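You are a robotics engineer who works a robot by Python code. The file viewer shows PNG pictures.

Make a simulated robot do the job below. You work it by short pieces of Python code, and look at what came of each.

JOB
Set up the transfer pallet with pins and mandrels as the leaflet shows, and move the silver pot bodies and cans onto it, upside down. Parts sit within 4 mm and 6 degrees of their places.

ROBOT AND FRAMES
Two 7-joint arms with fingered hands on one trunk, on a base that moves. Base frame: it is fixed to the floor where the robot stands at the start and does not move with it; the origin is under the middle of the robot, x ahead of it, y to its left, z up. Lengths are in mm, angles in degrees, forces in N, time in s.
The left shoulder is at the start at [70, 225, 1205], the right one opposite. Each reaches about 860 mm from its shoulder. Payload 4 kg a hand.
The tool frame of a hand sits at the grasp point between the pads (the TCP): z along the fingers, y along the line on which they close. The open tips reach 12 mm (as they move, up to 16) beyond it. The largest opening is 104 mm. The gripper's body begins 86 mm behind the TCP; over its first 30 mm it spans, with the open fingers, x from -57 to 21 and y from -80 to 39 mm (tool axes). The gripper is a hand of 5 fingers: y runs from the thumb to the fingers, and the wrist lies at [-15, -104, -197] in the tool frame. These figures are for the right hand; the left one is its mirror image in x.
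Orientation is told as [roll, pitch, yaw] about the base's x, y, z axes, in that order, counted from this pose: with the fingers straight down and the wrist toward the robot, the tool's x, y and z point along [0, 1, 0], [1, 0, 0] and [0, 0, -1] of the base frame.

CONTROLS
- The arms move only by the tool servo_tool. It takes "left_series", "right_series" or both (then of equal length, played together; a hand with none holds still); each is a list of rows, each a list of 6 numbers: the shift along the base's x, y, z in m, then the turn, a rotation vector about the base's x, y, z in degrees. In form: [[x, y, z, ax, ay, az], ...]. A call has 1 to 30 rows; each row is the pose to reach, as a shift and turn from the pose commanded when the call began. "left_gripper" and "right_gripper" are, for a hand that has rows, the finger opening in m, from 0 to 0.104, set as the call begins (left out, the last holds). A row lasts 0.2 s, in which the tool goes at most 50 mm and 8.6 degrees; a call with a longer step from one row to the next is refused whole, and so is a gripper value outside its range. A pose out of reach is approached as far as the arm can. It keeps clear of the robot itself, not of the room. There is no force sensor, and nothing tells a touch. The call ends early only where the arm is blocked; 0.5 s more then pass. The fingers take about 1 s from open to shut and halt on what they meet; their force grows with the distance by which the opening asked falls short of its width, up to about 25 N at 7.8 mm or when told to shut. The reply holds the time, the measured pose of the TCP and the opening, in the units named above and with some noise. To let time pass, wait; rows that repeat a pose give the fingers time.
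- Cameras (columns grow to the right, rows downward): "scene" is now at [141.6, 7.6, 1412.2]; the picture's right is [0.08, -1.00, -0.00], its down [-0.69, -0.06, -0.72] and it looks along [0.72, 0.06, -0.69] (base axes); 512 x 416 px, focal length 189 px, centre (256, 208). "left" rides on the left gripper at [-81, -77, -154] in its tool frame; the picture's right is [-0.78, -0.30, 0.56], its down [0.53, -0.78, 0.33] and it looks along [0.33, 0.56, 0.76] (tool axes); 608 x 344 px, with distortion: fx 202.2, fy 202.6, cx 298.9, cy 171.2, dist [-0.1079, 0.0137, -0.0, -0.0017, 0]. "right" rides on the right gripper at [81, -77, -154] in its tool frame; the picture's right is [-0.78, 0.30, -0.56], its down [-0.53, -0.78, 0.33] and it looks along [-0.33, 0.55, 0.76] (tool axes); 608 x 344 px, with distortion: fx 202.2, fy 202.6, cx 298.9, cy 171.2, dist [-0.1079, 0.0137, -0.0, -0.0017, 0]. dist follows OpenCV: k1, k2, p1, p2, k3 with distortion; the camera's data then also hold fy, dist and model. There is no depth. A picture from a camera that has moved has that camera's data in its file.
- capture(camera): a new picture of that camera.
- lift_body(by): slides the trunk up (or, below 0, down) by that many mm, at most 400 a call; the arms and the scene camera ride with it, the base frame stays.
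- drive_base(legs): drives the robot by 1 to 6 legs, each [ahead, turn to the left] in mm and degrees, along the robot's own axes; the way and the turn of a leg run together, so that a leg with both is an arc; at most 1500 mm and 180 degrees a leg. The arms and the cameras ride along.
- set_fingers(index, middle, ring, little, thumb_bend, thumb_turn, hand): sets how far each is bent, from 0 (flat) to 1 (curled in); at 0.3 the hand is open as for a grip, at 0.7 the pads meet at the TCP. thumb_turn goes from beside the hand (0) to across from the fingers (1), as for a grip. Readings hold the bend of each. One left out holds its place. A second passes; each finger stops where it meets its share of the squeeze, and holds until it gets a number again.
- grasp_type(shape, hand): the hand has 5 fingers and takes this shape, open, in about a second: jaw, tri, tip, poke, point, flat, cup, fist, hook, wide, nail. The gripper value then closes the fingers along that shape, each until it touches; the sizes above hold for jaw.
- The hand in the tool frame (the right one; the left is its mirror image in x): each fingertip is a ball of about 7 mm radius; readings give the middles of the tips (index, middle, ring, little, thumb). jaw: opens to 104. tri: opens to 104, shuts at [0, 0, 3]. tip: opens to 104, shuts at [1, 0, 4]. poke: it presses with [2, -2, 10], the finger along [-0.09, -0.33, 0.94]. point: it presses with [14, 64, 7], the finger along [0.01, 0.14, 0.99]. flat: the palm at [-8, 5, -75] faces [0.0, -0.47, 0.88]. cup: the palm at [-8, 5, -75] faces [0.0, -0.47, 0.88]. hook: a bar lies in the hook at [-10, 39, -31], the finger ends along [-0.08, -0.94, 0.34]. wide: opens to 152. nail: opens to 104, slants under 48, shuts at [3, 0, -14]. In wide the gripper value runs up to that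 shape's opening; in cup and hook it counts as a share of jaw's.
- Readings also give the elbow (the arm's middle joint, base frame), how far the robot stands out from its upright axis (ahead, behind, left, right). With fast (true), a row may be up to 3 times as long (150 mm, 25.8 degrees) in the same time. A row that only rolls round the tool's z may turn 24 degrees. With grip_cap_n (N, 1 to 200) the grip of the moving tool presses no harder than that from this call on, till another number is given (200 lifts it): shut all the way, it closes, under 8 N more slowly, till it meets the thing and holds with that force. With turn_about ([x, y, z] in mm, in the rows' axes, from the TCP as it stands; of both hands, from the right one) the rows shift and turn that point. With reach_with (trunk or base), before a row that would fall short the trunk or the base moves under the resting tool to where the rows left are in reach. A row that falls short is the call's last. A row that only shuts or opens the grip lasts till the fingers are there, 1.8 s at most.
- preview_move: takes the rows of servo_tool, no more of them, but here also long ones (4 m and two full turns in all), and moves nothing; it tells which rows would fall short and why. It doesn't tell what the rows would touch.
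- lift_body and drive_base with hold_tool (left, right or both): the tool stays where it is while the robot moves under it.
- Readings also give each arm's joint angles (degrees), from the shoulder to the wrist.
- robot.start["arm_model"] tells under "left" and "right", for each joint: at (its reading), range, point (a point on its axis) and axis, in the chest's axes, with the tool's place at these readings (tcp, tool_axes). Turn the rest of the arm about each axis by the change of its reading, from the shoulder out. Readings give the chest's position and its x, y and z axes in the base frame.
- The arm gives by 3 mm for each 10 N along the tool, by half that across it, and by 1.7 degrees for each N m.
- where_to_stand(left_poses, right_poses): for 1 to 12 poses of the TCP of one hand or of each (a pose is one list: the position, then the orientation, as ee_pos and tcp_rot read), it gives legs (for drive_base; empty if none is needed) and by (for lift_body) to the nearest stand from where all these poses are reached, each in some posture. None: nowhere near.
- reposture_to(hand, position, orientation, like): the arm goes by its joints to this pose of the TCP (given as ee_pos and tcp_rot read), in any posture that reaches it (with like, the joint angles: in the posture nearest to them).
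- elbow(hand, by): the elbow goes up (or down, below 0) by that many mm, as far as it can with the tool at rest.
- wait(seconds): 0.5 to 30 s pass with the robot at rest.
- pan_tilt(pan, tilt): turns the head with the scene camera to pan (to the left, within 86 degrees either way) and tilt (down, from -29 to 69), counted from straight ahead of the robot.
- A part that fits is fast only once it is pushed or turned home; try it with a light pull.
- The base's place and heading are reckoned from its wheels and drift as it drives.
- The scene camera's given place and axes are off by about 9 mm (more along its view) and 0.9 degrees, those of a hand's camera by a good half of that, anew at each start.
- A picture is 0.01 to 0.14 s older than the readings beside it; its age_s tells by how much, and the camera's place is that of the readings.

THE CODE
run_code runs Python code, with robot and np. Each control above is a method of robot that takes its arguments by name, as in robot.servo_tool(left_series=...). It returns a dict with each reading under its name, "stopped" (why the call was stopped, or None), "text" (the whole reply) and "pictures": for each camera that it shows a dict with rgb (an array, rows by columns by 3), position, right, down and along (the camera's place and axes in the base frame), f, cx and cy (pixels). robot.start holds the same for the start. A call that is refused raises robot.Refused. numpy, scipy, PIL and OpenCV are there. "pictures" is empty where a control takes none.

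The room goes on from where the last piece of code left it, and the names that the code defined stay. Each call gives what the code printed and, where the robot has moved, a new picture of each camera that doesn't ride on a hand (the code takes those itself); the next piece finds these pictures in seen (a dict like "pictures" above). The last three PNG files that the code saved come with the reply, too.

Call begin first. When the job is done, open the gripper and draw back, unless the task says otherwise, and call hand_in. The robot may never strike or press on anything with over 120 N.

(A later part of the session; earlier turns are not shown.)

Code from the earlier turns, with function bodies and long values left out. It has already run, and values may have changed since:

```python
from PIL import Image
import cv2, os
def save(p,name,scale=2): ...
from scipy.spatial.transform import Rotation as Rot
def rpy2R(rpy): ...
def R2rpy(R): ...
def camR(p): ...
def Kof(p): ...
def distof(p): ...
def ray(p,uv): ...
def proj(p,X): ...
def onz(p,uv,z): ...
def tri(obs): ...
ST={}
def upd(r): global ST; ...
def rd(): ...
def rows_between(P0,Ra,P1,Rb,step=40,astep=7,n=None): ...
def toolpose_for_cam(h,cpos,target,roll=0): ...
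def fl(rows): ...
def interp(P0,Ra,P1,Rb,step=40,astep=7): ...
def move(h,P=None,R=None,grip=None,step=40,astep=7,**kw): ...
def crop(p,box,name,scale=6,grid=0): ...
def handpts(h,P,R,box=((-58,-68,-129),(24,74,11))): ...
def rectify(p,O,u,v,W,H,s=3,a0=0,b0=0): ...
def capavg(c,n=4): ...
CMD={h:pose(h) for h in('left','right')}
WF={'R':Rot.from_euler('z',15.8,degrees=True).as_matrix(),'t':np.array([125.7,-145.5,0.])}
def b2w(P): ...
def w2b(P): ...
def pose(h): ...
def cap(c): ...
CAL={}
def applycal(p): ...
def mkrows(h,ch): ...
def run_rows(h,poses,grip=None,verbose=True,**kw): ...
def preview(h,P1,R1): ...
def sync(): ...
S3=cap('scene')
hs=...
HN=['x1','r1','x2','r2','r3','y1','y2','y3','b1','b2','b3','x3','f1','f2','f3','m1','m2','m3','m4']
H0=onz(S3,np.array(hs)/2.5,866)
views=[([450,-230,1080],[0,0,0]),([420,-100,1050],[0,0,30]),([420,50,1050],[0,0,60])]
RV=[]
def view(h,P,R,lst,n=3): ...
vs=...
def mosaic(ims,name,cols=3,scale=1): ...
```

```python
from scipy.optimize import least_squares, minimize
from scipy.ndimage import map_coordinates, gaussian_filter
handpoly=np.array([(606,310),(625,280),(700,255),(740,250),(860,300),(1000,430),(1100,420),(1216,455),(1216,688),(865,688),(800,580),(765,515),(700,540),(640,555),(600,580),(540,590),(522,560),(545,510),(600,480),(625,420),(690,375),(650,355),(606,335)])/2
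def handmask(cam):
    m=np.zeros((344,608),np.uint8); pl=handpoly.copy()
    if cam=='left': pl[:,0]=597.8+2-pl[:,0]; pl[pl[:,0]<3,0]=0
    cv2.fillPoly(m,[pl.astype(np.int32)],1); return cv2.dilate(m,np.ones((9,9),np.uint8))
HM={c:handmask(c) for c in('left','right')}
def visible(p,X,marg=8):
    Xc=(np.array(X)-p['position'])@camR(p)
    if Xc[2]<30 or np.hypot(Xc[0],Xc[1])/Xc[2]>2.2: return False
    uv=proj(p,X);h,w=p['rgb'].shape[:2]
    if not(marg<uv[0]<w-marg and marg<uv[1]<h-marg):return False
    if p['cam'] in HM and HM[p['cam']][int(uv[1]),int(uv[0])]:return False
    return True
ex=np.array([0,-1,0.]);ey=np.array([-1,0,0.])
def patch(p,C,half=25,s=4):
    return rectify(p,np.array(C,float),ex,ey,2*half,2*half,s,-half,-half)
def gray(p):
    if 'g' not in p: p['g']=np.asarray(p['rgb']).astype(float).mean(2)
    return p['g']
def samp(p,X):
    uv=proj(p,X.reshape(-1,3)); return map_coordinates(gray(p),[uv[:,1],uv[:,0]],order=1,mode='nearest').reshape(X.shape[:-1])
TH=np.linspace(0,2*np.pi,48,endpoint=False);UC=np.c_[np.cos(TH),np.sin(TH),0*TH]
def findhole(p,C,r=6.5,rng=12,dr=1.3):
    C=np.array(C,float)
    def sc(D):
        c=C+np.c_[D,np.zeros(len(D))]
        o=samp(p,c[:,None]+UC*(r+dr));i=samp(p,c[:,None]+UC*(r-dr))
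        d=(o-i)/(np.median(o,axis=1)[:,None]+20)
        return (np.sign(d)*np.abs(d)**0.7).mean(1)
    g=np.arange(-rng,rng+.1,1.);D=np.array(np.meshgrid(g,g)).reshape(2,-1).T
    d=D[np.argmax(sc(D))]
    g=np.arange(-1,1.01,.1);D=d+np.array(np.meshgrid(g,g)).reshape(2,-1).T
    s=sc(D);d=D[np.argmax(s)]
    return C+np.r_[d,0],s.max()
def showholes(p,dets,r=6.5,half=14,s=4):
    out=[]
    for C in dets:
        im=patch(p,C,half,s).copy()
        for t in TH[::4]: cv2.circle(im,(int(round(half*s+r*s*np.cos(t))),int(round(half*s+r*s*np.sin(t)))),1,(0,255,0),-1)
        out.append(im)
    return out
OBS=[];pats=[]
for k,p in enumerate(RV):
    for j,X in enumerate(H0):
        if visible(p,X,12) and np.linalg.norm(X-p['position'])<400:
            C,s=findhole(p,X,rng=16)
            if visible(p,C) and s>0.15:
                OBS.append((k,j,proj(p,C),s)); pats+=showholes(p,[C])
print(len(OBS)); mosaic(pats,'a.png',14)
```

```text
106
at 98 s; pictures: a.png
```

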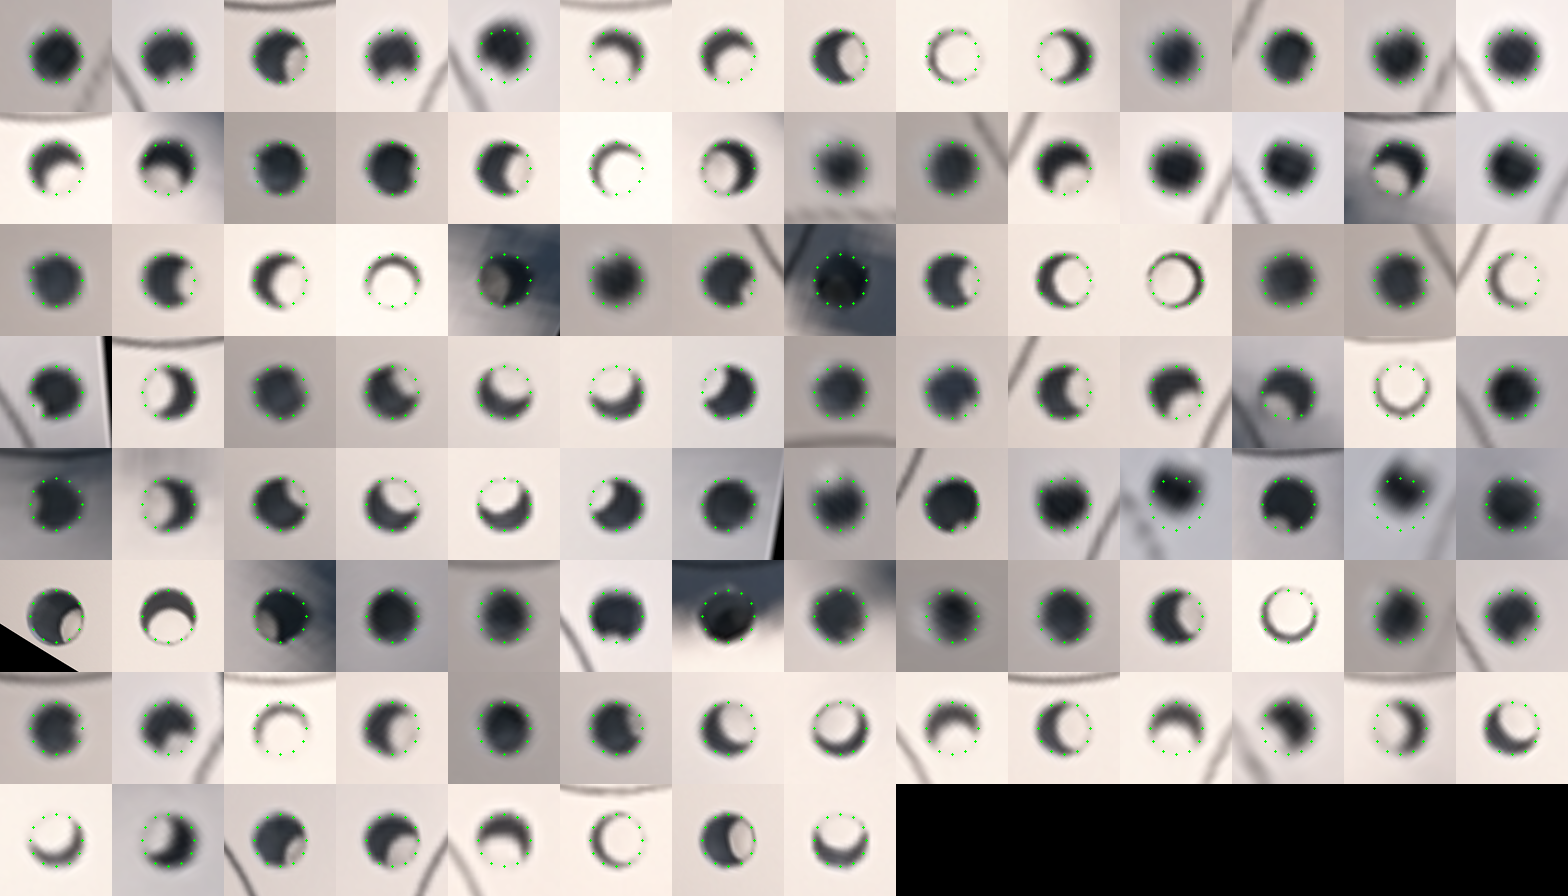

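```python
def withcal(p,c,d=None):
    q=dict(p);R=p['R0']@Rot.from_rotvec(c[3:6],degrees=True).as_matrix()
    q['position']=p['pos0']+p['R0']@c[:3]
    if d is not None:
        q['position']=q['position']+d[:3];R=Rot.from_rotvec(d[3:6],degrees=True).as_matrix()@R
    q['right'],q['down'],q['along']=R.T
    return q
def bundle(V,OBS,Hini,c0=np.zeros(6),perview=False,sp=0.7,sa=0.12):
    nh=len(Hini);nv=len(V)
    byv={k:[o for o in OBS if o[0]==k] for k in range(nv)}
    def res(x):
        c=x[:6];z=x[6];H=np.c_[x[7:7+2*nh].reshape(-1,2),np.full(nh,z)]
        D=x[7+2*nh:].reshape(-1,6) if perview else None
        out=[]
        for k,os_ in byv.items():
            if not os_:continue
            q=withcal(V[k],c,D[k] if perview else None)
            out.append(((proj(q,H[[o[1] for o in os_]])-np.array([o[2] for o in os_]))/0.25).ravel())
        out.append((H[:,:2]-Hini[:,:2]).ravel()/50);out.append(c[:3]/5);out.append(c[3:]/0.6)
        if perview: out.append((D/np.array([sp]*3+[sa]*3)).ravel())
        return np.concatenate(out)
    x0=np.r_[c0,Hini[0,2],Hini[:,:2].ravel(),np.zeros(6*nv if perview else 0)]
    s=least_squares(res,x0,loss='soft_l1')
    x=s.x;r=res(x)[:2*len(OBS)]*0.25
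    cov=np.linalg.inv(s.jac.T@s.jac)
    print('cal',x[:6],'z',x[6],'sd',np.sqrt(np.diag(cov))[:7],'rms px',np.sqrt((r**2).mean()),'med',np.median(np.abs(r)))
    if perview: print(x[7+2*nh:].reshape(-1,6))
    return x[:6],np.c_[x[7:7+2*nh].reshape(-1,2),np.full(nh,x[6])],(x[7+2*nh:].reshape(-1,6) if perview else None)
c,H1,_=bundle(RV,OBS,H0)
c,H1,D=bundle(RV,OBS,H0,perview=True)
for n,x in zip(HN,H1):print(n,x)
```

```text
cal [ 1.05  1.96  8.15 -0.44 -0.68  0.31] z 869.5515332276698 sd [0.4  0.36 0.24 0.05 0.06 0.04 0.24] rms px 0.5533595781097917 med 0.2762626587039847
cal [ 2.18  0.87  7.36 -0.52 -0.8   0.26] z 870.1529817360857 sd [0.97 0.8  1.21 0.1  0.09 0.12 1.25] rms px 0.20424837060828754 med 0.07600753755239964
[[-0.07 -0.74  0.21 -0.08  0.04  0.02]
 [ 0.16  0.29  0.26  0.06  0.02  0.06]
 [ 0.02  0.7  -0.21  0.01  0.02  0.01]
 [-0.6  -0.61  0.38 -0.07  0.06  0.01]
 [ 0.33 -0.24  0.27  0.   -0.02  0.04]
 [ 0.1  -0.71  0.13 -0.04  0.01 -0.  ]
 [-0.34  0.44 -0.27 -0.02 -0.04  0.06]
 [ 0.22  1.35 -0.65  0.01 -0.01 -0.02]
 [-0.54  0.15 -0.07  0.03  0.01 -0.08]
 [ 0.16  0.12 -0.02  0.02  0.   -0.12]
 [ 0.31 -0.36 -0.15 -0.03 -0.07 -0.01]]
x1 [569.22 268.96 870.15]
r1 [587.18 194.9  870.15]
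x2 [577.81 119.39 870.15]
r2 [433.87 278.64 870.15]
r3 [437.41 103.93 870.15]
y1 [554.5   59.18 870.15]
y2 [557.03 -81.2  870.15]
y3 [434.05 -13.28 870.15]
b1 [ 553.03 -129.09  870.15]
b2 [ 555.31 -252.29  870.15]
b3 [ 447.36 -192.83  870.15]
x3 [ 451.87 -102.88  870.15]
f1 [365.24 259.47 870.15]
f2 [361.52 189.68 870.15]
f3 [367.9  119.99 870.15]
m1 [374.37  45.31 870.15]
m2 [375.97 -44.28 870.15]
m3 [ 377.69 -134.1   870.15]
m4 [ 379.34 -223.94  870.15]
at 98 s; pictures: none, as the robot has not moved
```

```python
CAL['right']=c
for p in RV: applycal(p)
def holefit(p,C,r=6.6,dep=10,sig=0.8,free=False,ss=3):
    C=np.array(C,float)
    uvs=proj(p,C+UC*(r+4));u0,v0=np.floor(uvs.min(0)).astype(int)-3;u1,v1=np.ceil(uvs.max(0)).astype(int)+3
    Hh,Ww=p['rgb'].shape[:2]
    if u0<0 or v0<0 or u1>=Ww or v1>=Hh: return None
    us=u0+(np.arange((u1-u0+1)*ss)-(ss-1)/2)/ss;vs=v0+(np.arange((v1-v0+1)*ss)-(ss-1)/2)/ss
    U,V=np.meshgrid(us,vs);Q=onz(p,np.c_[U.ravel(),V.ravel()],C[2]).reshape(U.shape+(3,))[...,:2]
    I=gray(p)[v0:v1+1,u0:u1+1];I=(I/255)**1.0
    Qc=Q[ss//2::ss,ss//2::ss];m=np.linalg.norm(Qc-C[:2],axis=2)<r+4
    if p['cam'] in HM: m&=HM[p['cam']][v0:v1+1,u0:u1+1]==0
    if m.sum()<25:return None
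    h=p['position'][2]-C[2];w=np.linalg.norm(C-p['position'])/p['f']/ss*0.5
    def f(x):
        c=C[:2]+x[:2];rr,dd,sg=(x[2],x[3],x[4]) if free else (r,dep,sig)
        top=1/(1+np.exp(np.clip((np.linalg.norm(Q-c,axis=2)-rr)/w,-40,40)))
        cb=c+(p['position'][:2]-c)*dd/(h+dd)
        bot=top/(1+np.exp(np.clip((np.linalg.norm(Q-cb,axis=2)-rr*h/(h+dd))/w,-40,40)))
        T=gaussian_filter(top,abs(sg)*ss)[ss//2::ss,ss//2::ss][m];B=gaussian_filter(bot,abs(sg)*ss)[ss//2::ss,ss//2::ss][m]
        o=1-T+B;dq=(Qc-C[:2])[m]
        A=np.c_[o,o*dq[:,0],o*dq[:,1],T-B,B]
        co=np.linalg.solve(A.T@A+np.diag([0,0,0,0,0.3])+1e-9*np.eye(5),A.T@I[m])
        return (A@co-I[m])/max(co[0]-co[3],0.05)
    s=least_squares(f,np.r_[0,0,r,dep,sig] if free else np.zeros(2),diff_step=None,x_scale=1.0)
    return C+np.r_[s.x[:2],0],np.sqrt((s.fun**2).mean()),s.x[2:]
out=[]
for k,j,uv,s in OBS:
    p=RV[k];C=onz(p,uv,H1[0,2])
    if np.linalg.norm(C-p['position'])<260:
        o=holefit(p,C,free=True)
        if o: out.append(np.r_[np.linalg.norm(C-p['position']),o[1],o[2]])
out=np.array(out);print(out[np.argsort(out[:,0])]);print(np.median(out,0))
```

```text
[[178.89   0.     8.84   0.18  11.04]
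 [197.54   0.08   6.34  14.73   0.74]
 [209.19   0.03   6.6   15.84   0.74]
 [214.46   0.05   6.42  15.56   0.8 ]
 [221.04   0.01   6.08   3.19   0.84]
 [227.96   0.01   6.06   3.89   0.8 ]
 [229.86   0.16   6.31  44.57   0.75]
 [233.89   0.    10.29   0.3    8.99]
 [241.21   0.     3.45   0.01   2.37]
 [241.55   0.    10.24   0.09   7.64]
 [249.88   0.05   6.07  11.63   0.73]
 [255.74   0.     3.41  -0.03   1.76]
 [256.53   0.    11.24   0.66  15.39]
 [257.83   0.    11.71   1.37  11.72]
 [259.23   0.    11.04   0.89  17.04]]
[233.89   0.     6.42   1.37   1.76]
at 98 s; pictures: none, as the robot has not moved
```

```python
def holefit(p,C,r=6.5,dep=15,sig=0.8,free=False,ss=3):
    C=np.array(C,float)
    uvs=proj(p,C+UC*(r+4));u0,v0=np.floor(uvs.min(0)).astype(int)-3;u1,v1=np.ceil(uvs.max(0)).astype(int)+3
    Hh,Ww=p['rgb'].shape[:2]
    if u0<0 or v0<0 or u1>=Ww or v1>=Hh: return None
    us=u0+(np.arange((u1-u0+1)*ss)-(ss-1)/2)/ss;vs=v0+(np.arange((v1-v0+1)*ss)-(ss-1)/2)/ss
    U,V=np.meshgrid(us,vs);Q=onz(p,np.c_[U.ravel(),V.ravel()],C[2]).reshape(U.shape+(3,))[...,:2]
    I=gray(p)[v0:v1+1,u0:u1+1]
    Qc=Q[ss//2::ss,ss//2::ss];m=np.linalg.norm(Qc-C[:2],axis=2)<r+4
    if p['cam'] in HM: m&=HM[p['cam']][v0:v1+1,u0:u1+1]==0
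    if m.sum()<25:return None
    I=I/np.percentile(I[m],80)
    h=p['position'][2]-C[2];w=np.linalg.norm(C-p['position'])/p['f']/ss*0.4
    def f(x):
        c=C[:2]+x[:2];rr,dd,sg=(x[2],x[3],x[4]) if free else (r,dep,sig)
        top=1/(1+np.exp(np.clip((np.linalg.norm(Q-c,axis=2)-rr)/w,-40,40)))
        cb=c+(p['position'][:2]-c)*dd/(h+dd)
        bot=np.minimum(top,1/(1+np.exp(np.clip((np.linalg.norm(Q-cb,axis=2)-rr*h/(h+dd))/w,-40,40))))
        T=gaussian_filter(top,abs(sg)*ss)[ss//2::ss,ss//2::ss][m];B=gaussian_filter(bot,abs(sg)*ss)[ss//2::ss,ss//2::ss][m]
        o=1-T+B;dq=(Qc-C[:2])[m]
        A=np.c_[o,o*dq[:,0],o*dq[:,1],T-B,B]
        lam=np.array([0,0,0,1,0.3]);pr=np.array([0,0,0,0.17,-0.05])
        co=np.linalg.solve(A.T@A+np.diag(lam)+1e-9*np.eye(5),A.T@I[m]+lam*pr)
        return np.r_[A@co-I[m],np.sqrt(lam)*(co-pr)]
    s=least_squares(f,np.r_[0,0,r,dep,sig] if free else np.zeros(2))
    return C+np.r_[s.x[:2],0],np.sqrt((s.fun**2).mean()),s.x[2:]
out=[]
for k,j,uv,s in OBS:
    p=RV[k];C=onz(p,uv,H1[0,2])
    if np.linalg.norm(C-p['position'])<290:
        o=holefit(p,C,free=True)
        if o: out.append(np.r_[np.linalg.norm(C-p['position']),o[1],o[2]])
out=np.array(out);print(out[np.argsort(out[:,0])]);print(np.median(out,0))
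```

```text
[[178.89   0.04   6.65  18.38   0.62]
 [197.54   0.05   6.37  15.     0.67]
 [209.19   0.02   6.61  15.91   0.76]
 [214.46   0.04   6.43  15.82   0.81]
 [221.04   0.05   6.65  22.64   0.49]
 [227.96   0.06   6.62  23.69   0.52]
 [229.86   0.09   6.51  46.28   0.55]
 [233.89   0.04   6.58  16.5    0.58]
 [241.21   0.09   6.41   0.62   0.69]
 [241.55   0.03   6.53  15.07   0.65]
 [249.88   0.04   6.08 -11.     0.73]
 [255.74   0.04   6.12 -10.12   0.87]
 [256.53   0.04   6.51  17.44   0.56]
 [257.83   0.02   6.5   13.     0.61]
 [259.23   0.03   6.48  15.33   0.66]
 [260.89   0.05   6.8   17.96   0.48]
 [261.29   0.03   6.52  16.4    0.61]
 [261.42   0.02   6.41  16.65   0.59]
 [261.51   0.05   6.37  18.83   0.81]
 [266.81   0.03   6.71  14.33   0.63]
 [268.21   0.04   6.51  16.13   0.48]
 [268.54   0.05   6.66  16.52   0.61]
 [269.07   0.03   6.56  15.4    0.6 ]
 [270.62   0.04   6.54  16.04   0.75]
 [271.41   0.03   6.55  15.71   0.65]
 [273.63   0.03   6.7   15.62   0.59]
 [273.96   0.03   6.35  15.36   0.73]
 [275.92   0.06   6.44  14.9    0.53]
 [276.33   0.03   6.5   15.72   0.61]
 [276.53   0.03   6.49  14.6    0.66]
 [277.54   0.02   6.42  15.11   0.67]
 [278.19   0.03   6.22  14.46   0.64]
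 [279.24   0.03   6.4   16.02   0.64]
 [280.     0.05   6.56  15.44   0.61]
 [280.39   0.03   6.68  15.36   0.62]
 [280.39   0.04   6.35  16.41   0.65]
 [281.14   0.03   6.55  15.99   0.59]
 [281.85   0.02   6.54  15.02   0.7 ]
 [282.3    0.03   6.56  15.19   0.62]
 [283.79   0.03   6.48  15.44   0.62]
 [285.17   0.05   6.56  15.28   0.67]
 [285.29   0.06   5.98   2.11   0.65]
 [285.7    0.03   6.3   14.6    0.65]
 [289.34   0.04   6.44  17.24   0.6 ]]
[268.81   0.03   6.51  15.53   0.62]
at 98 s; pictures: none, as the robot has not moved
```

```python
def detect(p,H,maxd=400,rng=0):
    o=[]
    for j,X in enumerate(H):
        if visible(p,X,10) and np.linalg.norm(X-p['position'])<maxd:
            if rng: X,s=findhole(p,X,rng=rng)
            f=holefit(p,X,6.5,15.7,0.63)
            if f and f[1]<0.075 and np.linalg.norm(f[0]-X)<4: o.append((j,proj(p,f[0]),f[1]))
    return o
OBS2=[(k,)+o for k,p in enumerate(RV) for o in detect(p,H1)]
print(len(OBS2))
c,H2,_=bundle(RV,OBS2,H1)
c,H2,D=bundle(RV,OBS2,H1,perview=True)
for n,x in zip(HN,H2):print(n,x)
CAL['right']=c
for p in RV: applycal(p)
TV=[]
for i,(P,R) in enumerate([([470,-500,1010],[0,0,-10]),([500,-440,990],[0,0,-45]),([560,-480,1000],[0,0,0])]):
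    t=preview('right',np.array(P,float),R)
    if 'every row' not in t: print(i,t); continue
    p=view('right',P,R,TV); save(p,f'v{i}.png',2.2)
```

```text
96
cal [ 0.98  2.12  8.53 -0.44 -0.73  0.33] z 869.4777816268249 sd [0.42 0.4  0.26 0.06 0.06 0.04 0.25] rms px 0.47764349644894927 med 0.22904351862084127
cal [ 2.72  0.06  7.73 -0.64 -0.96  0.22] z 870.0976333686668 sd [0.97 0.79 1.18 0.11 0.1  0.13 1.2 ] rms px 0.07747474834369027 med 0.04566699022626608
[[-0.08 -0.55 -0.07 -0.11  0.03  0.02]
 [ 0.    0.34  0.17  0.06  0.01  0.02]
 [ 0.1   0.61 -0.34  0.05  0.02 -0.01]
 [-0.66 -0.91  0.39 -0.06  0.05  0.  ]
 [ 0.33  0.02  0.31 -0.01 -0.04  0.01]
 [ 0.12 -0.58  0.2  -0.05 -0.01  0.05]
 [-0.2   0.22 -0.38  0.04  0.09 -0.01]
 [ 0.13  0.97 -0.34  0.08 -0.01 -0.03]
 [-0.3   0.09  0.15  0.02  0.01 -0.01]
 [ 0.09  0.04  0.05  0.01 -0.01 -0.05]
 [ 0.33 -0.29 -0.16 -0.05 -0.05 -0.  ]]
x1 [568.94 268.53 870.1 ]
r1 [586.85 194.3  870.1 ]
x2 [577.21 119.31 870.1 ]
r2 [433.77 278.41 870.1 ]
r3 [437.35 103.92 870.1 ]
y1 [554.18  59.36 870.1 ]
y2 [556.98 -80.83 870.1 ]
y3 [433.96 -13.06 870.1 ]
b1 [ 553.   -128.79  870.1 ]
b2 [ 555.56 -252.13  870.1 ]
b3 [ 447.38 -192.62  870.1 ]
x3 [ 451.84 -102.53  870.1 ]
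f1 [365.16 259.59 870.1 ]
f2 [361.52 189.84 870.1 ]
f3 [367.86 120.24 870.1 ]
m1 [374.11  45.56 870.1 ]
m2 [375.83 -44.15 870.1 ]
m3 [ 377.53 -134.03  870.1 ]
m4 [ 379.34 -223.86  870.1 ]
right at [ 471.67 -499.29 1010.8 ] [  0.1  -0.3 -10. ] err [1.67 0.71 0.8 ] [ 0.05 -0.31  0.  ] gap 103.9
right at [ 500.23 -440.24  990.6 ] [  0.2  -0.3 -44.9] err [ 0.23 -0.24  0.6 ] [-0.07 -0.35  0.1 ] gap 103.9
right at [ 561.07 -478.65  999.2 ] [-0.1 -0.1  0.3] err [ 1.07  1.35 -0.8 ] [-0.1 -0.1  0.3] gap 103.9
at 109 s; pictures: scene, v0.png, v1.png, v2.png
```

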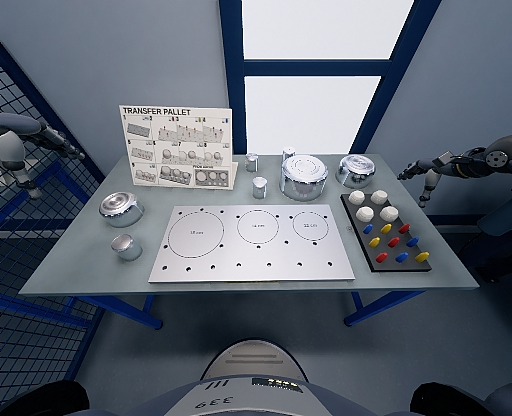

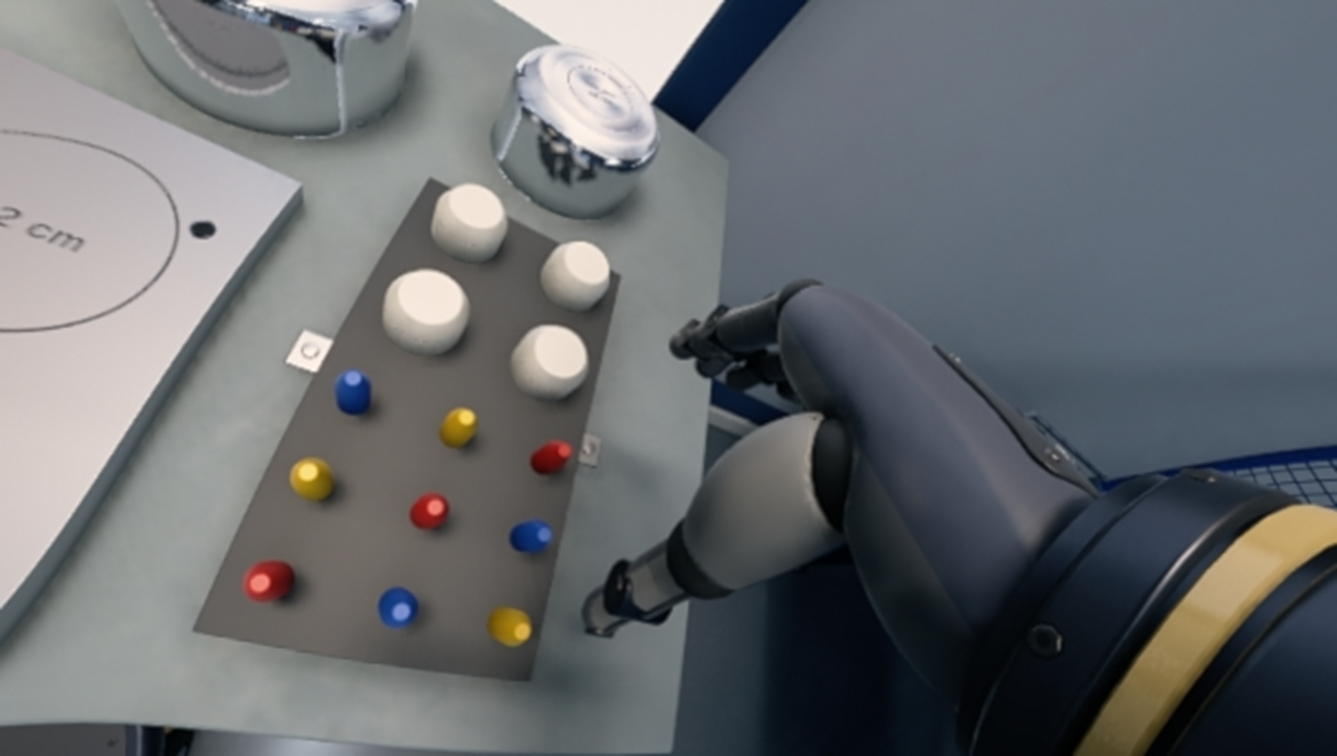

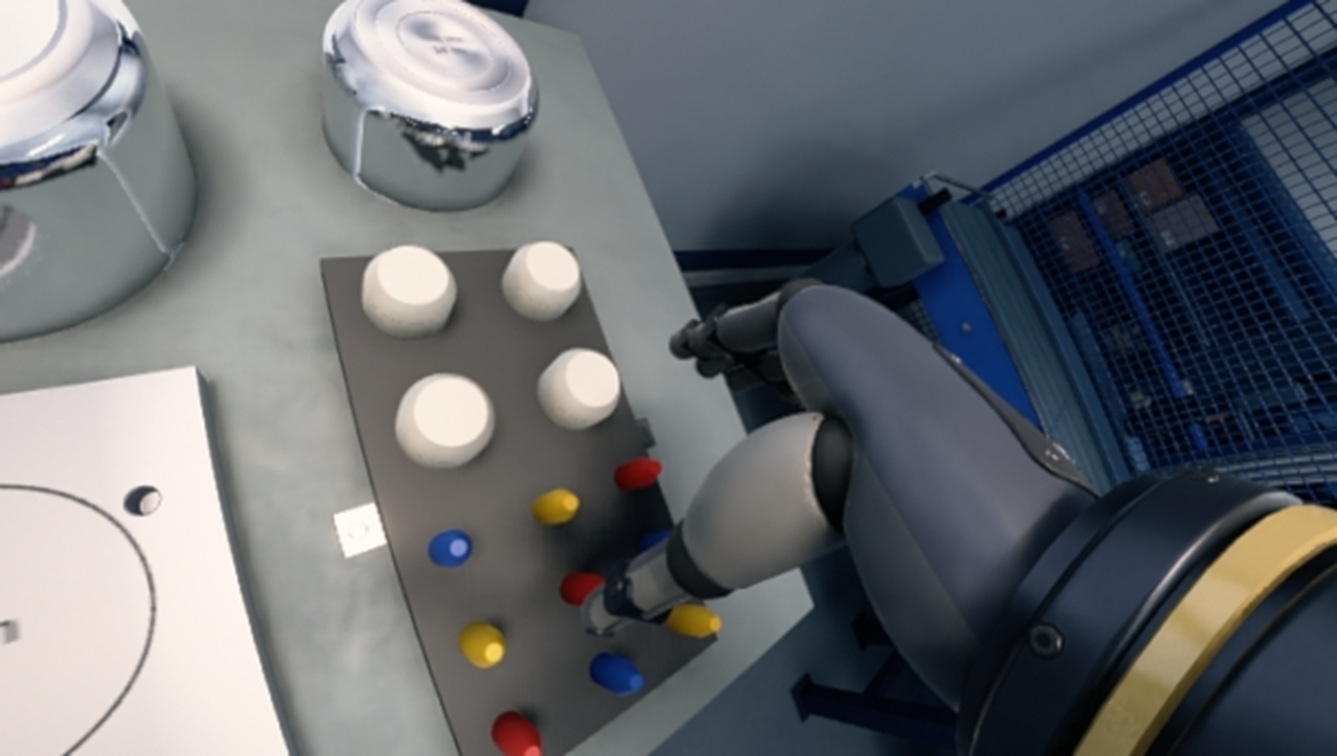

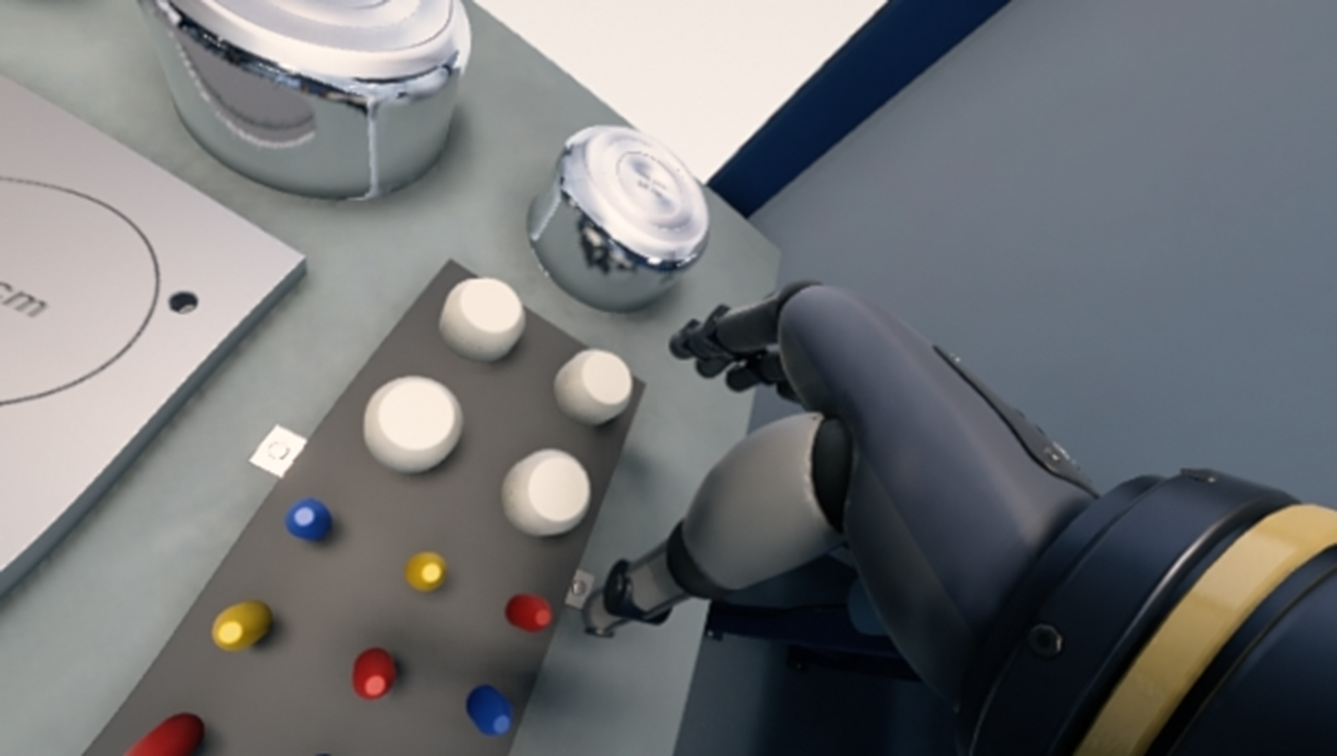

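```python
tops={'B1':[(353,379),(458,547),(304,517)],'Y1':[(467,418),(570,507),(429,575)],'R1':[(564,450),(655,467),(541,617)],
'Y2':[(311,469),(494,651),(229,632)],'R2':[(436,507),None,(374,685)],'B2':[(543,535),None,(502,724)],
'R3':[(260,584),None,None],'B3':[(401,613),(635,683),None],'Y3':[(522,633),(715,624),None],
'M1':[(476,208),(413,275),(490,305)],'M2':[(583,267),(552,266),(606,379)],'M3':[(429,297),(452,407),(416,417)],'M4':[(560,354),(592,381),(559,488)]}
TP={}
for n,o in tops.items():
    ob=[(p,np.array(u)/2.2) for p,u in zip(TV,o) if u]
    if len(ob)>1: X,e=tri(ob)
    else: X,e=onz(*ob[0],905),None
    TP[n]=X;print(n,X,e)
for o in [[(430,178),(321,258),(451,259)],[(619,275),None,(646,383)],[(531,681),(716,641),None],[(302,186),(196,367),(305,258)],[(310,351),(359,530),(279,451)],[(728,160),(578,34),(780,249)]]:
    print(tri([(p,np.array(u)/2.2) for p,u in zip(TV,o) if u]))
crop(RV[0],(280,230,420,344),'a.png',8)
```

```text
B1 [ 491.6  -372.59  907.49] [0.1, 0.1, 0.1]
Y1 [ 491.51 -432.23  909.8 ] [0.8, 1.2, 0.6]
R1 [ 494.1  -492.26  908.74] [0.3, 0.1, 0.4]
Y2 [ 442.33 -373.79  912.17] [1.1, 0.8, 0.6]
R2 [ 442.88 -433.61  910.44] [0.1, 0.1]
B2 [ 443.79 -493.64  908.96] [0.9, 1.1]
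R3 [ 390.97 -374.07  905.  ] None
B3 [ 392.1  -434.15  909.06] [0.4, 0.3]
Y3 [ 393.31 -494.09  909.99] [0.0, 0.0]
M1 [ 639.57 -386.62  898.51] [0.5, 0.4, 0.6]
M2 [ 641.65 -474.37  895.77] [1.7, 1.1, 0.9]
M3 [ 557.78 -388.18  901.6 ] [1.1, 1.7, 1.0]
M4 [ 559.18 -475.23  899.49] [0.4, 0.8, 1.2]
(array([ 674.45, -344.17,  864.35]), [0.5, 0.4, 0.4])
(array([ 680.22, -515.35,  862.01]), [0.8, 0.9])
(array([ 364.16, -519.35,  868.88]), [1.0, 0.8])
(array([ 616.8 , -278.18,  863.27]), [0.3, 0.3, 0.5])
(array([ 515.92, -335.01,  852.13]), [0.1, 0.3, 0.4])
(array([ 974.14, -625.67,  852.66]), [0.7, 0.4, 1.0])
at 109 s; pictures: a.png
```

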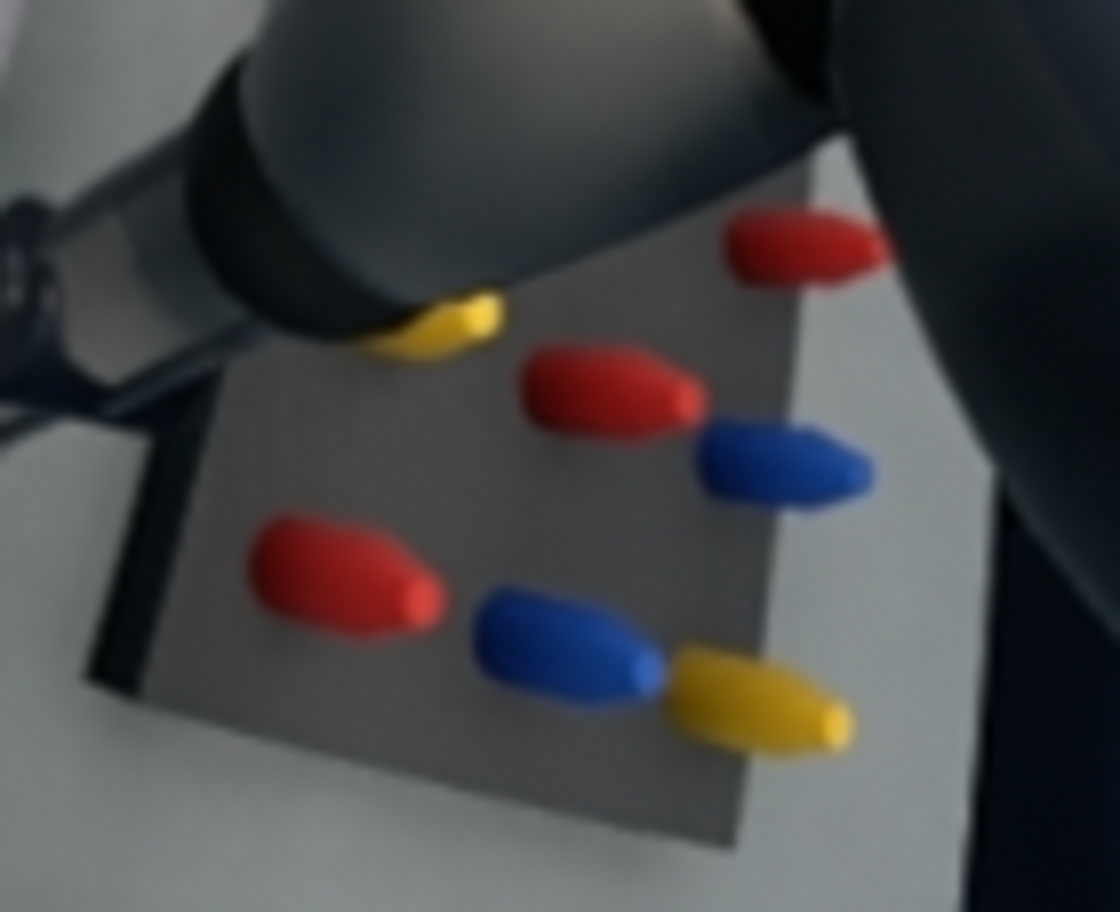

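```python
move('right',[450,-200,1100],[0,0,45])
def grip(h,g,n=1,**kw):
    return run_rows(h,[CMD[h]]*n,grip=g,verbose=False,**kw)
ims=[]
for sh in('tri','tip','jaw'):
    upd(robot.grasp_type(shape=sh,hand='right'))
    for g in(104,70,50,36,20):
        r=grip('right',g,3)
        print(sh,g,r['right_finger_gap'],r['right_fingertips'],r['right_bend'])
        if g in(36,): ims.append(cap('right')); ims.append(crop(cap('scene'),(280,80,432,166+30),None,4))
mosaic(ims,'a.png',2)
```

```text
right at [ 449.85 -201.08 1100.6 ] [-0.3 -0.2 44.9] err [-0.15 -1.08  0.6 ] [-0.07 -0.35 -0.1 ] gap 103.9
tri 104 102.1 [[8.1, 58.2, 2.9], [-8.7, 59.0, 3.5], [-24.5, -7.0, -54.6], [-36.2, -9.1, -60.6], [0.6, -59.8, 2.1]] [0.31, 0.3, 0.95, 0.96, 0.3, 0.97]
tri 70 69.9 [[9.1, 41.8, 3.9], [-8.8, 42.1, 4.1], [-24.5, -7.0, -54.6], [-36.2, -9.1, -60.6], [0.0, -43.6, 2.8]] [0.43, 0.43, 0.95, 0.96, 0.43, 0.99]
tri 50 49.5 [[9.1, 33.0, 3.7], [-9.0, 32.2, 3.4], [-24.5, -7.0, -54.6], [-35.6, -7.0, -62.4], [-0.7, -32.9, 2.8]] [0.51, 0.51, 0.95, 0.96, 0.51, 1.0]
tri 36 33.9 [[8.2, 25.2, 3.8], [-8.9, 25.3, 4.2], [-24.5, -7.0, -54.6], [-36.6, -8.1, -61.8], [0.3, -24.7, 3.0]] [0.56, 0.56, 0.95, 0.96, 0.57, 1.0]
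tri 20 17.9 [[9.4, 17.2, 3.0], [-8.7, 16.8, 3.8], [-24.5, -7.0, -54.6], [-36.1, -8.1, -62.5], [0.3, -17.8, 2.2]] [0.63, 0.62, 0.95, 0.96, 0.63, 1.0]
tip 104 91.4 [[0.0, 58.0, 1.6], [-9.0, -4.0, -46.8], [-24.5, -7.0, -54.6], [-36.1, -8.1, -62.5], [0.2, -58.9, 2.6]] [0.31, 0.93, 0.95, 0.96, 0.34, 0.97]
tip 70 71.8 [[0.5, 41.5, 3.8], [-9.0, -4.0, -46.8], [-25.0, -6.8, -55.8], [-36.1, -8.1, -62.5], [0.1, -43.0, 3.1]] [0.43, 0.93, 0.95, 0.96, 0.41, 1.0]
tip 50 48.9 [[1.6, 31.5, 4.4], [-8.0, -3.9, -47.4], [-25.1, -6.7, -54.9], [-36.6, -8.8, -61.9], [-0.1, -33.0, 2.7]] [0.51, 0.93, 0.95, 0.96, 0.52, 1.0]
tip 36 35.2 [[0.5, 23.2, 3.9], [-8.3, -4.5, -46.8], [-25.1, -6.7, -54.9], [-36.1, -8.1, -62.1], [0.1, -26.6, 2.7]] [0.56, 0.93, 0.95, 0.96, 0.57, 1.0]
tip 20 21.4 [[0.4, 15.7, 3.6], [-8.3, -4.5, -46.8], [-25.1, -6.7, -54.9], [-36.1, -8.1, -62.1], [0.1, -18.3, 2.9]] [0.63, 0.93, 0.95, 0.96, 0.62, 1.0]
jaw 104 96.2 [[5.6, 58.3, 3.4], [-11.3, 58.9, 3.9], [-27.0, 59.3, 0.6], [-42.6, 56.7, -18.5], [0.0, -59.1, 2.0]] [0.31, 0.3, 0.3, 0.3, 0.34, 0.98]
jaw 70 68.4 [[6.1, 42.0, 3.9], [-10.2, 41.5, 4.1], [-27.9, 42.4, -0.5], [-42.9, 45.0, -12.8], [-0.2, -42.0, 2.8]] [0.43, 0.43, 0.43, 0.43, 0.44, 0.99]
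jaw 50 50.1 [[5.6, 32.2, 4.3], [-10.8, 32.1, 3.7], [-28.5, 33.0, -0.2], [-43.2, 34.7, -12.1], [-0.2, -32.3, 3.2]] [0.51, 0.51, 0.51, 0.5, 0.5, 1.0]
jaw 36 35.9 [[5.9, 24.9, 3.5], [-11.0, 23.8, 5.1], [-27.2, 24.6, -0.1], [-42.9, 28.2, -12.0], [-0.5, -26.2, 3.2]] [0.56, 0.57, 0.56, 0.56, 0.56, 1.0]
jaw 20 20.4 [[5.7, 16.2, 4.0], [-11.1, 16.8, 2.8], [-27.3, 17.4, 0.2], [-41.9, 20.1, -11.4], [0.2, -16.2, 2.6]] [0.63, 0.63, 0.62, 0.62, 0.63, 1.0]
at 138 s; pictures: scene, a.png
```

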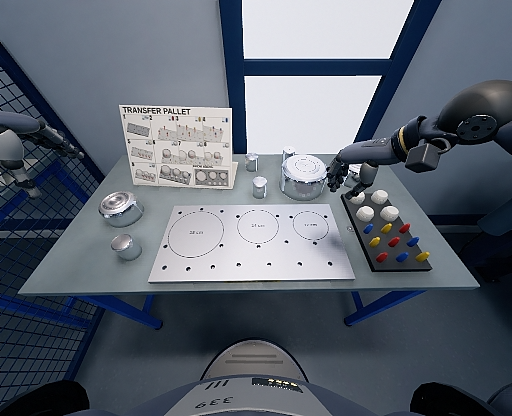

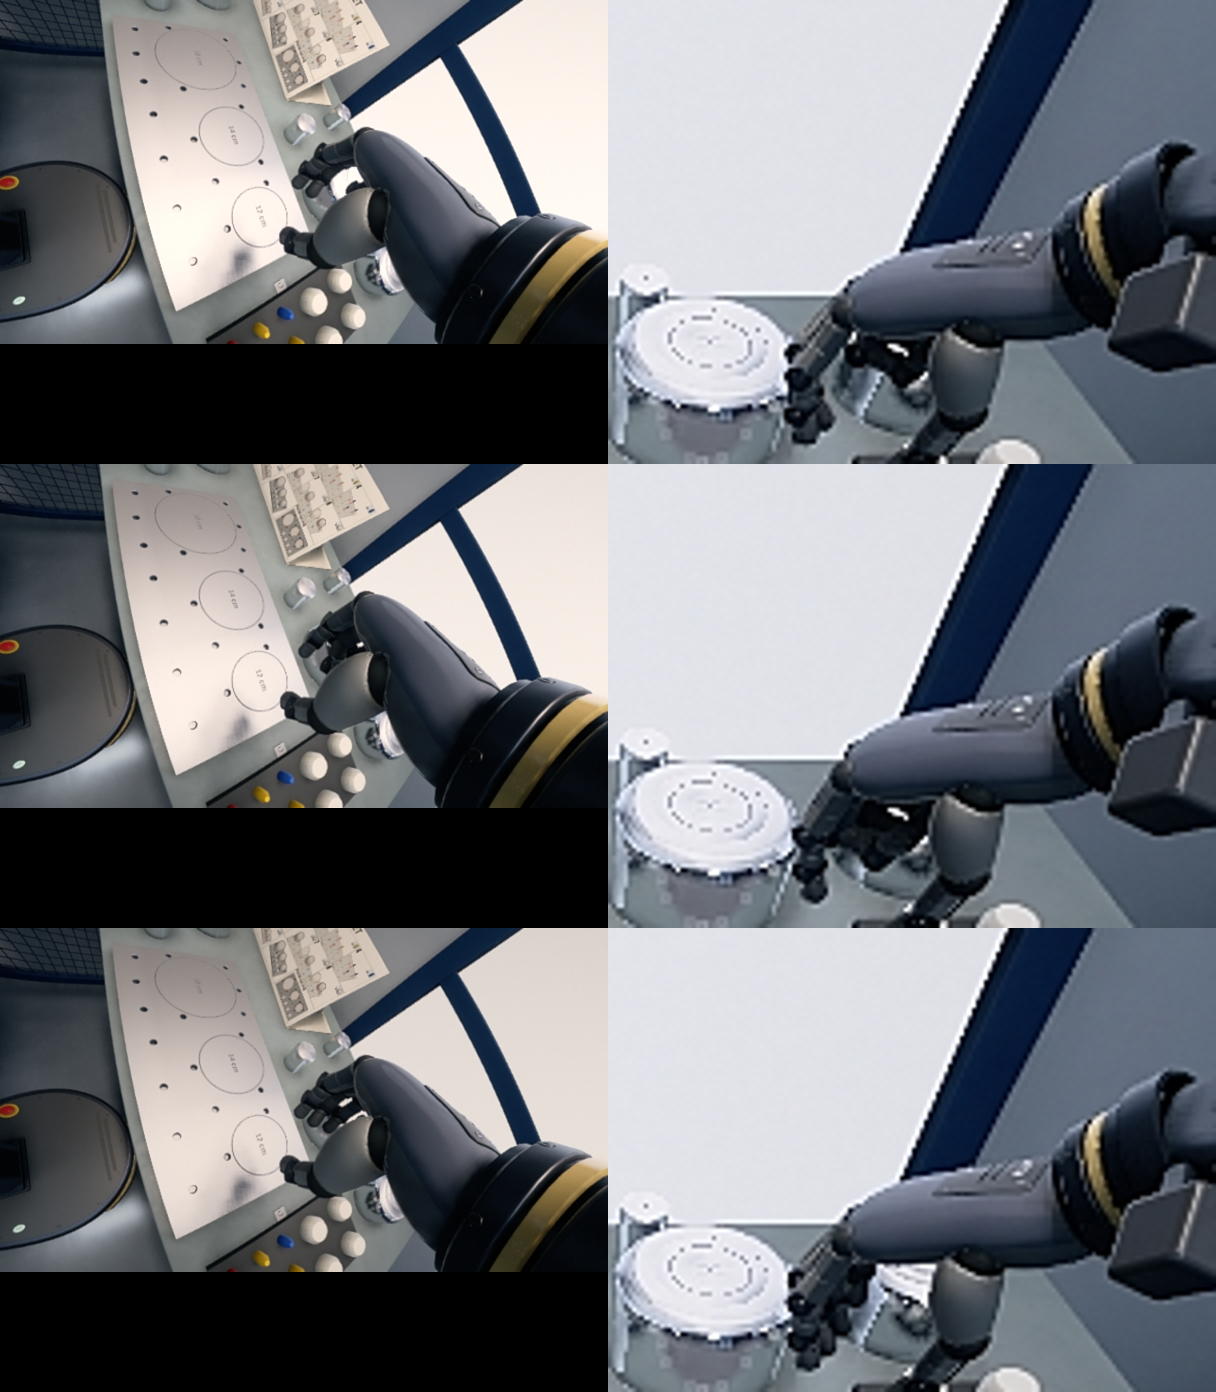

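```python
from scipy.spatial import ConvexHull
upd(robot.grasp_type(shape='tri',hand='right')); grip('right',36,3)
for P,R in [([450,-330,990],[0,0,0]),([480,-430,970],[0,0,50]),([560,-440,970],[0,0,50]),([430,-500,970],[0,0,50])]:
    t=preview('right',np.array(P,float),R)
    if 'every row' not in t: print(t); continue
    p=view('right',P,R,TV); print(ST['right_joint angles'])
TH2=np.linspace(0,2*np.pi,72,endpoint=False);UC2=np.c_[np.cos(TH2),np.sin(TH2),0*TH2]
def revpts(C,prof,Rm=None):
    pts=np.concatenate([UC2*r+[0,0,z] for r,z in prof])
    if Rm is not None: pts=pts@Rm.T
    return pts+C
def hullof(p,pts):
    uv=proj(p,pts);h=ConvexHull(uv);return uv[h.vertices],h.equations
def contour(p,pts,sp=1.0):
    v,eq=hullof(p,pts);v2=np.r_[v,v[:1]];L=np.r_[0,np.cumsum(np.linalg.norm(np.diff(v2,axis=0),axis=1))]
    s=np.arange(0,L[-1],sp);c=np.c_[np.interp(s,L,v2[:,0]),np.interp(s,L,v2[:,1])]
    t=np.roll(c,-1,0)-np.roll(c,1,0);t/=np.linalg.norm(t,axis=1)[:,None]
    return c,np.c_[t[:,1],-t[:,0]]
def rgbs(p,uv):
    if 'f32' not in p: p['f32']=np.asarray(p['rgb']).astype(np.float32)
    sh=uv.shape[:-1];u=uv.reshape(-1,2)
    return np.stack([map_coordinates(p['f32'][...,k],[u[:,1],u[:,0]],order=3,prefilter=False,mode='nearest') for k in range(3)],-1).reshape(sh+(3,))
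def edges(p,pts,rng=3,mask=None,ming=6,sp=1.0,cvec=None):
    c,n=contour(p,pts,sp);t=np.arange(-rng,rng+.01,.25)
    Hh,Ww=p['rgb'].shape[:2]
    ok=(c[:,0]>3)&(c[:,0]<Ww-4)&(c[:,1]>3)&(c[:,1]<Hh-4);c=c[ok];n=n[ok]
    if mask is not None:
        ok=mask[c[:,1].round().astype(int),c[:,0].round().astype(int)]==0;c=c[ok];n=n[ok]
    if len(c)==0:return np.zeros((0,2))
    I=rgbs(p,c[:,None]+t[None,:,None]*n[:,None])
    dI=np.gradient(I,0.25,axis=1)
    g=np.linalg.norm(dI,axis=2) if cvec is None else -(dI@np.array(cvec,float))
    gw=g*np.exp(-0.5*(t/(rng*1.0))**2)
    k=np.argmax(gw,1);k=np.clip(k,1,len(t)-2);i=np.arange(len(c))
    for _ in range(3): k=np.clip(k+np.where(g[i,k+1]>g[i,k],1,np.where(g[i,k-1]>g[i,k],-1,0)),1,len(t)-2)
    a,b,d=g[i,k-1],g[i,k],g[i,k+1];off=np.clip(0.5*(a-d)/(a-2*b+d-1e-9),-1,1)
    ok=(b>ming)&(b>=a)&(b>=d)
    return (c+(t[k]+off*.25)[:,None]*n)[ok]
def sdist(p,pts,E):
    v,eq=hullof(p,pts);return (E@eq[:,:2].T+eq[:,2]).max(1)
def overlay(p,ptsl,box=None,scale=6,E=None):
    if box is None:
        uv=proj(p,np.concatenate(ptsl));c=(uv.min(0)+uv.max(0))/2;hw=int(max(uv.max(0)-uv.min(0))/2+10);box=(int(c[0])-hw,int(c[1])-hw,int(c[0])+hw,int(c[1])+hw)
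    im=np.array(crop(p,box,None,scale))
    for pts in ptsl:
        c,n=contour(p,pts,1.5 if scale>3 else 3)
        for q in c: cv2.circle(im,tuple(((q-box[:2]+.5)*scale-.5).round().astype(int).tolist()),1,(0,255,0),-1)
    if E is not None:
        for q in E: cv2.circle(im,tuple(((q-box[:2]+.5)*scale-.5).round().astype(int).tolist()),1,(255,0,255),-1)
    return im
PINP=[(10,0),(10,24),(4.5,40)];MANP=[(24,0),(24,18),(17,30)]
ZT=869
mosaic([overlay(p,[revpts(np.r_[X[:2],ZT],PINP if n[0]!='M' else MANP) for n,X in TP.items() if visible(p,X)],(100,40,420,344),2.2) for p in TV[3:]],'a.png',2)
```

```text
right at [ 450.64 -330.49  989.  ] [-0.1  0.  -0.2] err [ 0.64 -0.49 -1.  ] [-0.1  0.  -0.2] gap 36.9
[113.6, 84.8, -118.5, 131.3, 58.3, -61.0, 55.2]
right at [ 480.95 -430.52  970.2 ] [ 0.2 -0.2 49.8] err [ 0.95 -0.52  0.2 ] [ 0.28  0.02 -0.2 ] gap 36.9
[107.8, 84.6, -115.9, 94.9, 119.2, -55.1, -51.0]
right at [ 559.06 -439.11  971.3 ] [ 0.1 -0.2 49.8] err [-0.94  0.89  1.3 ] [ 0.22 -0.05 -0.2 ] gap 36.9
[104.5, 69.7, -117.2, 75.3, 130.5, -55.2, -59.5]
right at [ 429.76 -501.25  968.7 ] [ 0.  0. 50.] err [-0.24 -1.25 -1.3 ] [-0.  0. -0.] gap 36.9
[107.2, 94.4, -112.4, 91.3, 120.8, -64.2, -61.6]
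at 156 s; pictures: scene, a.png
```

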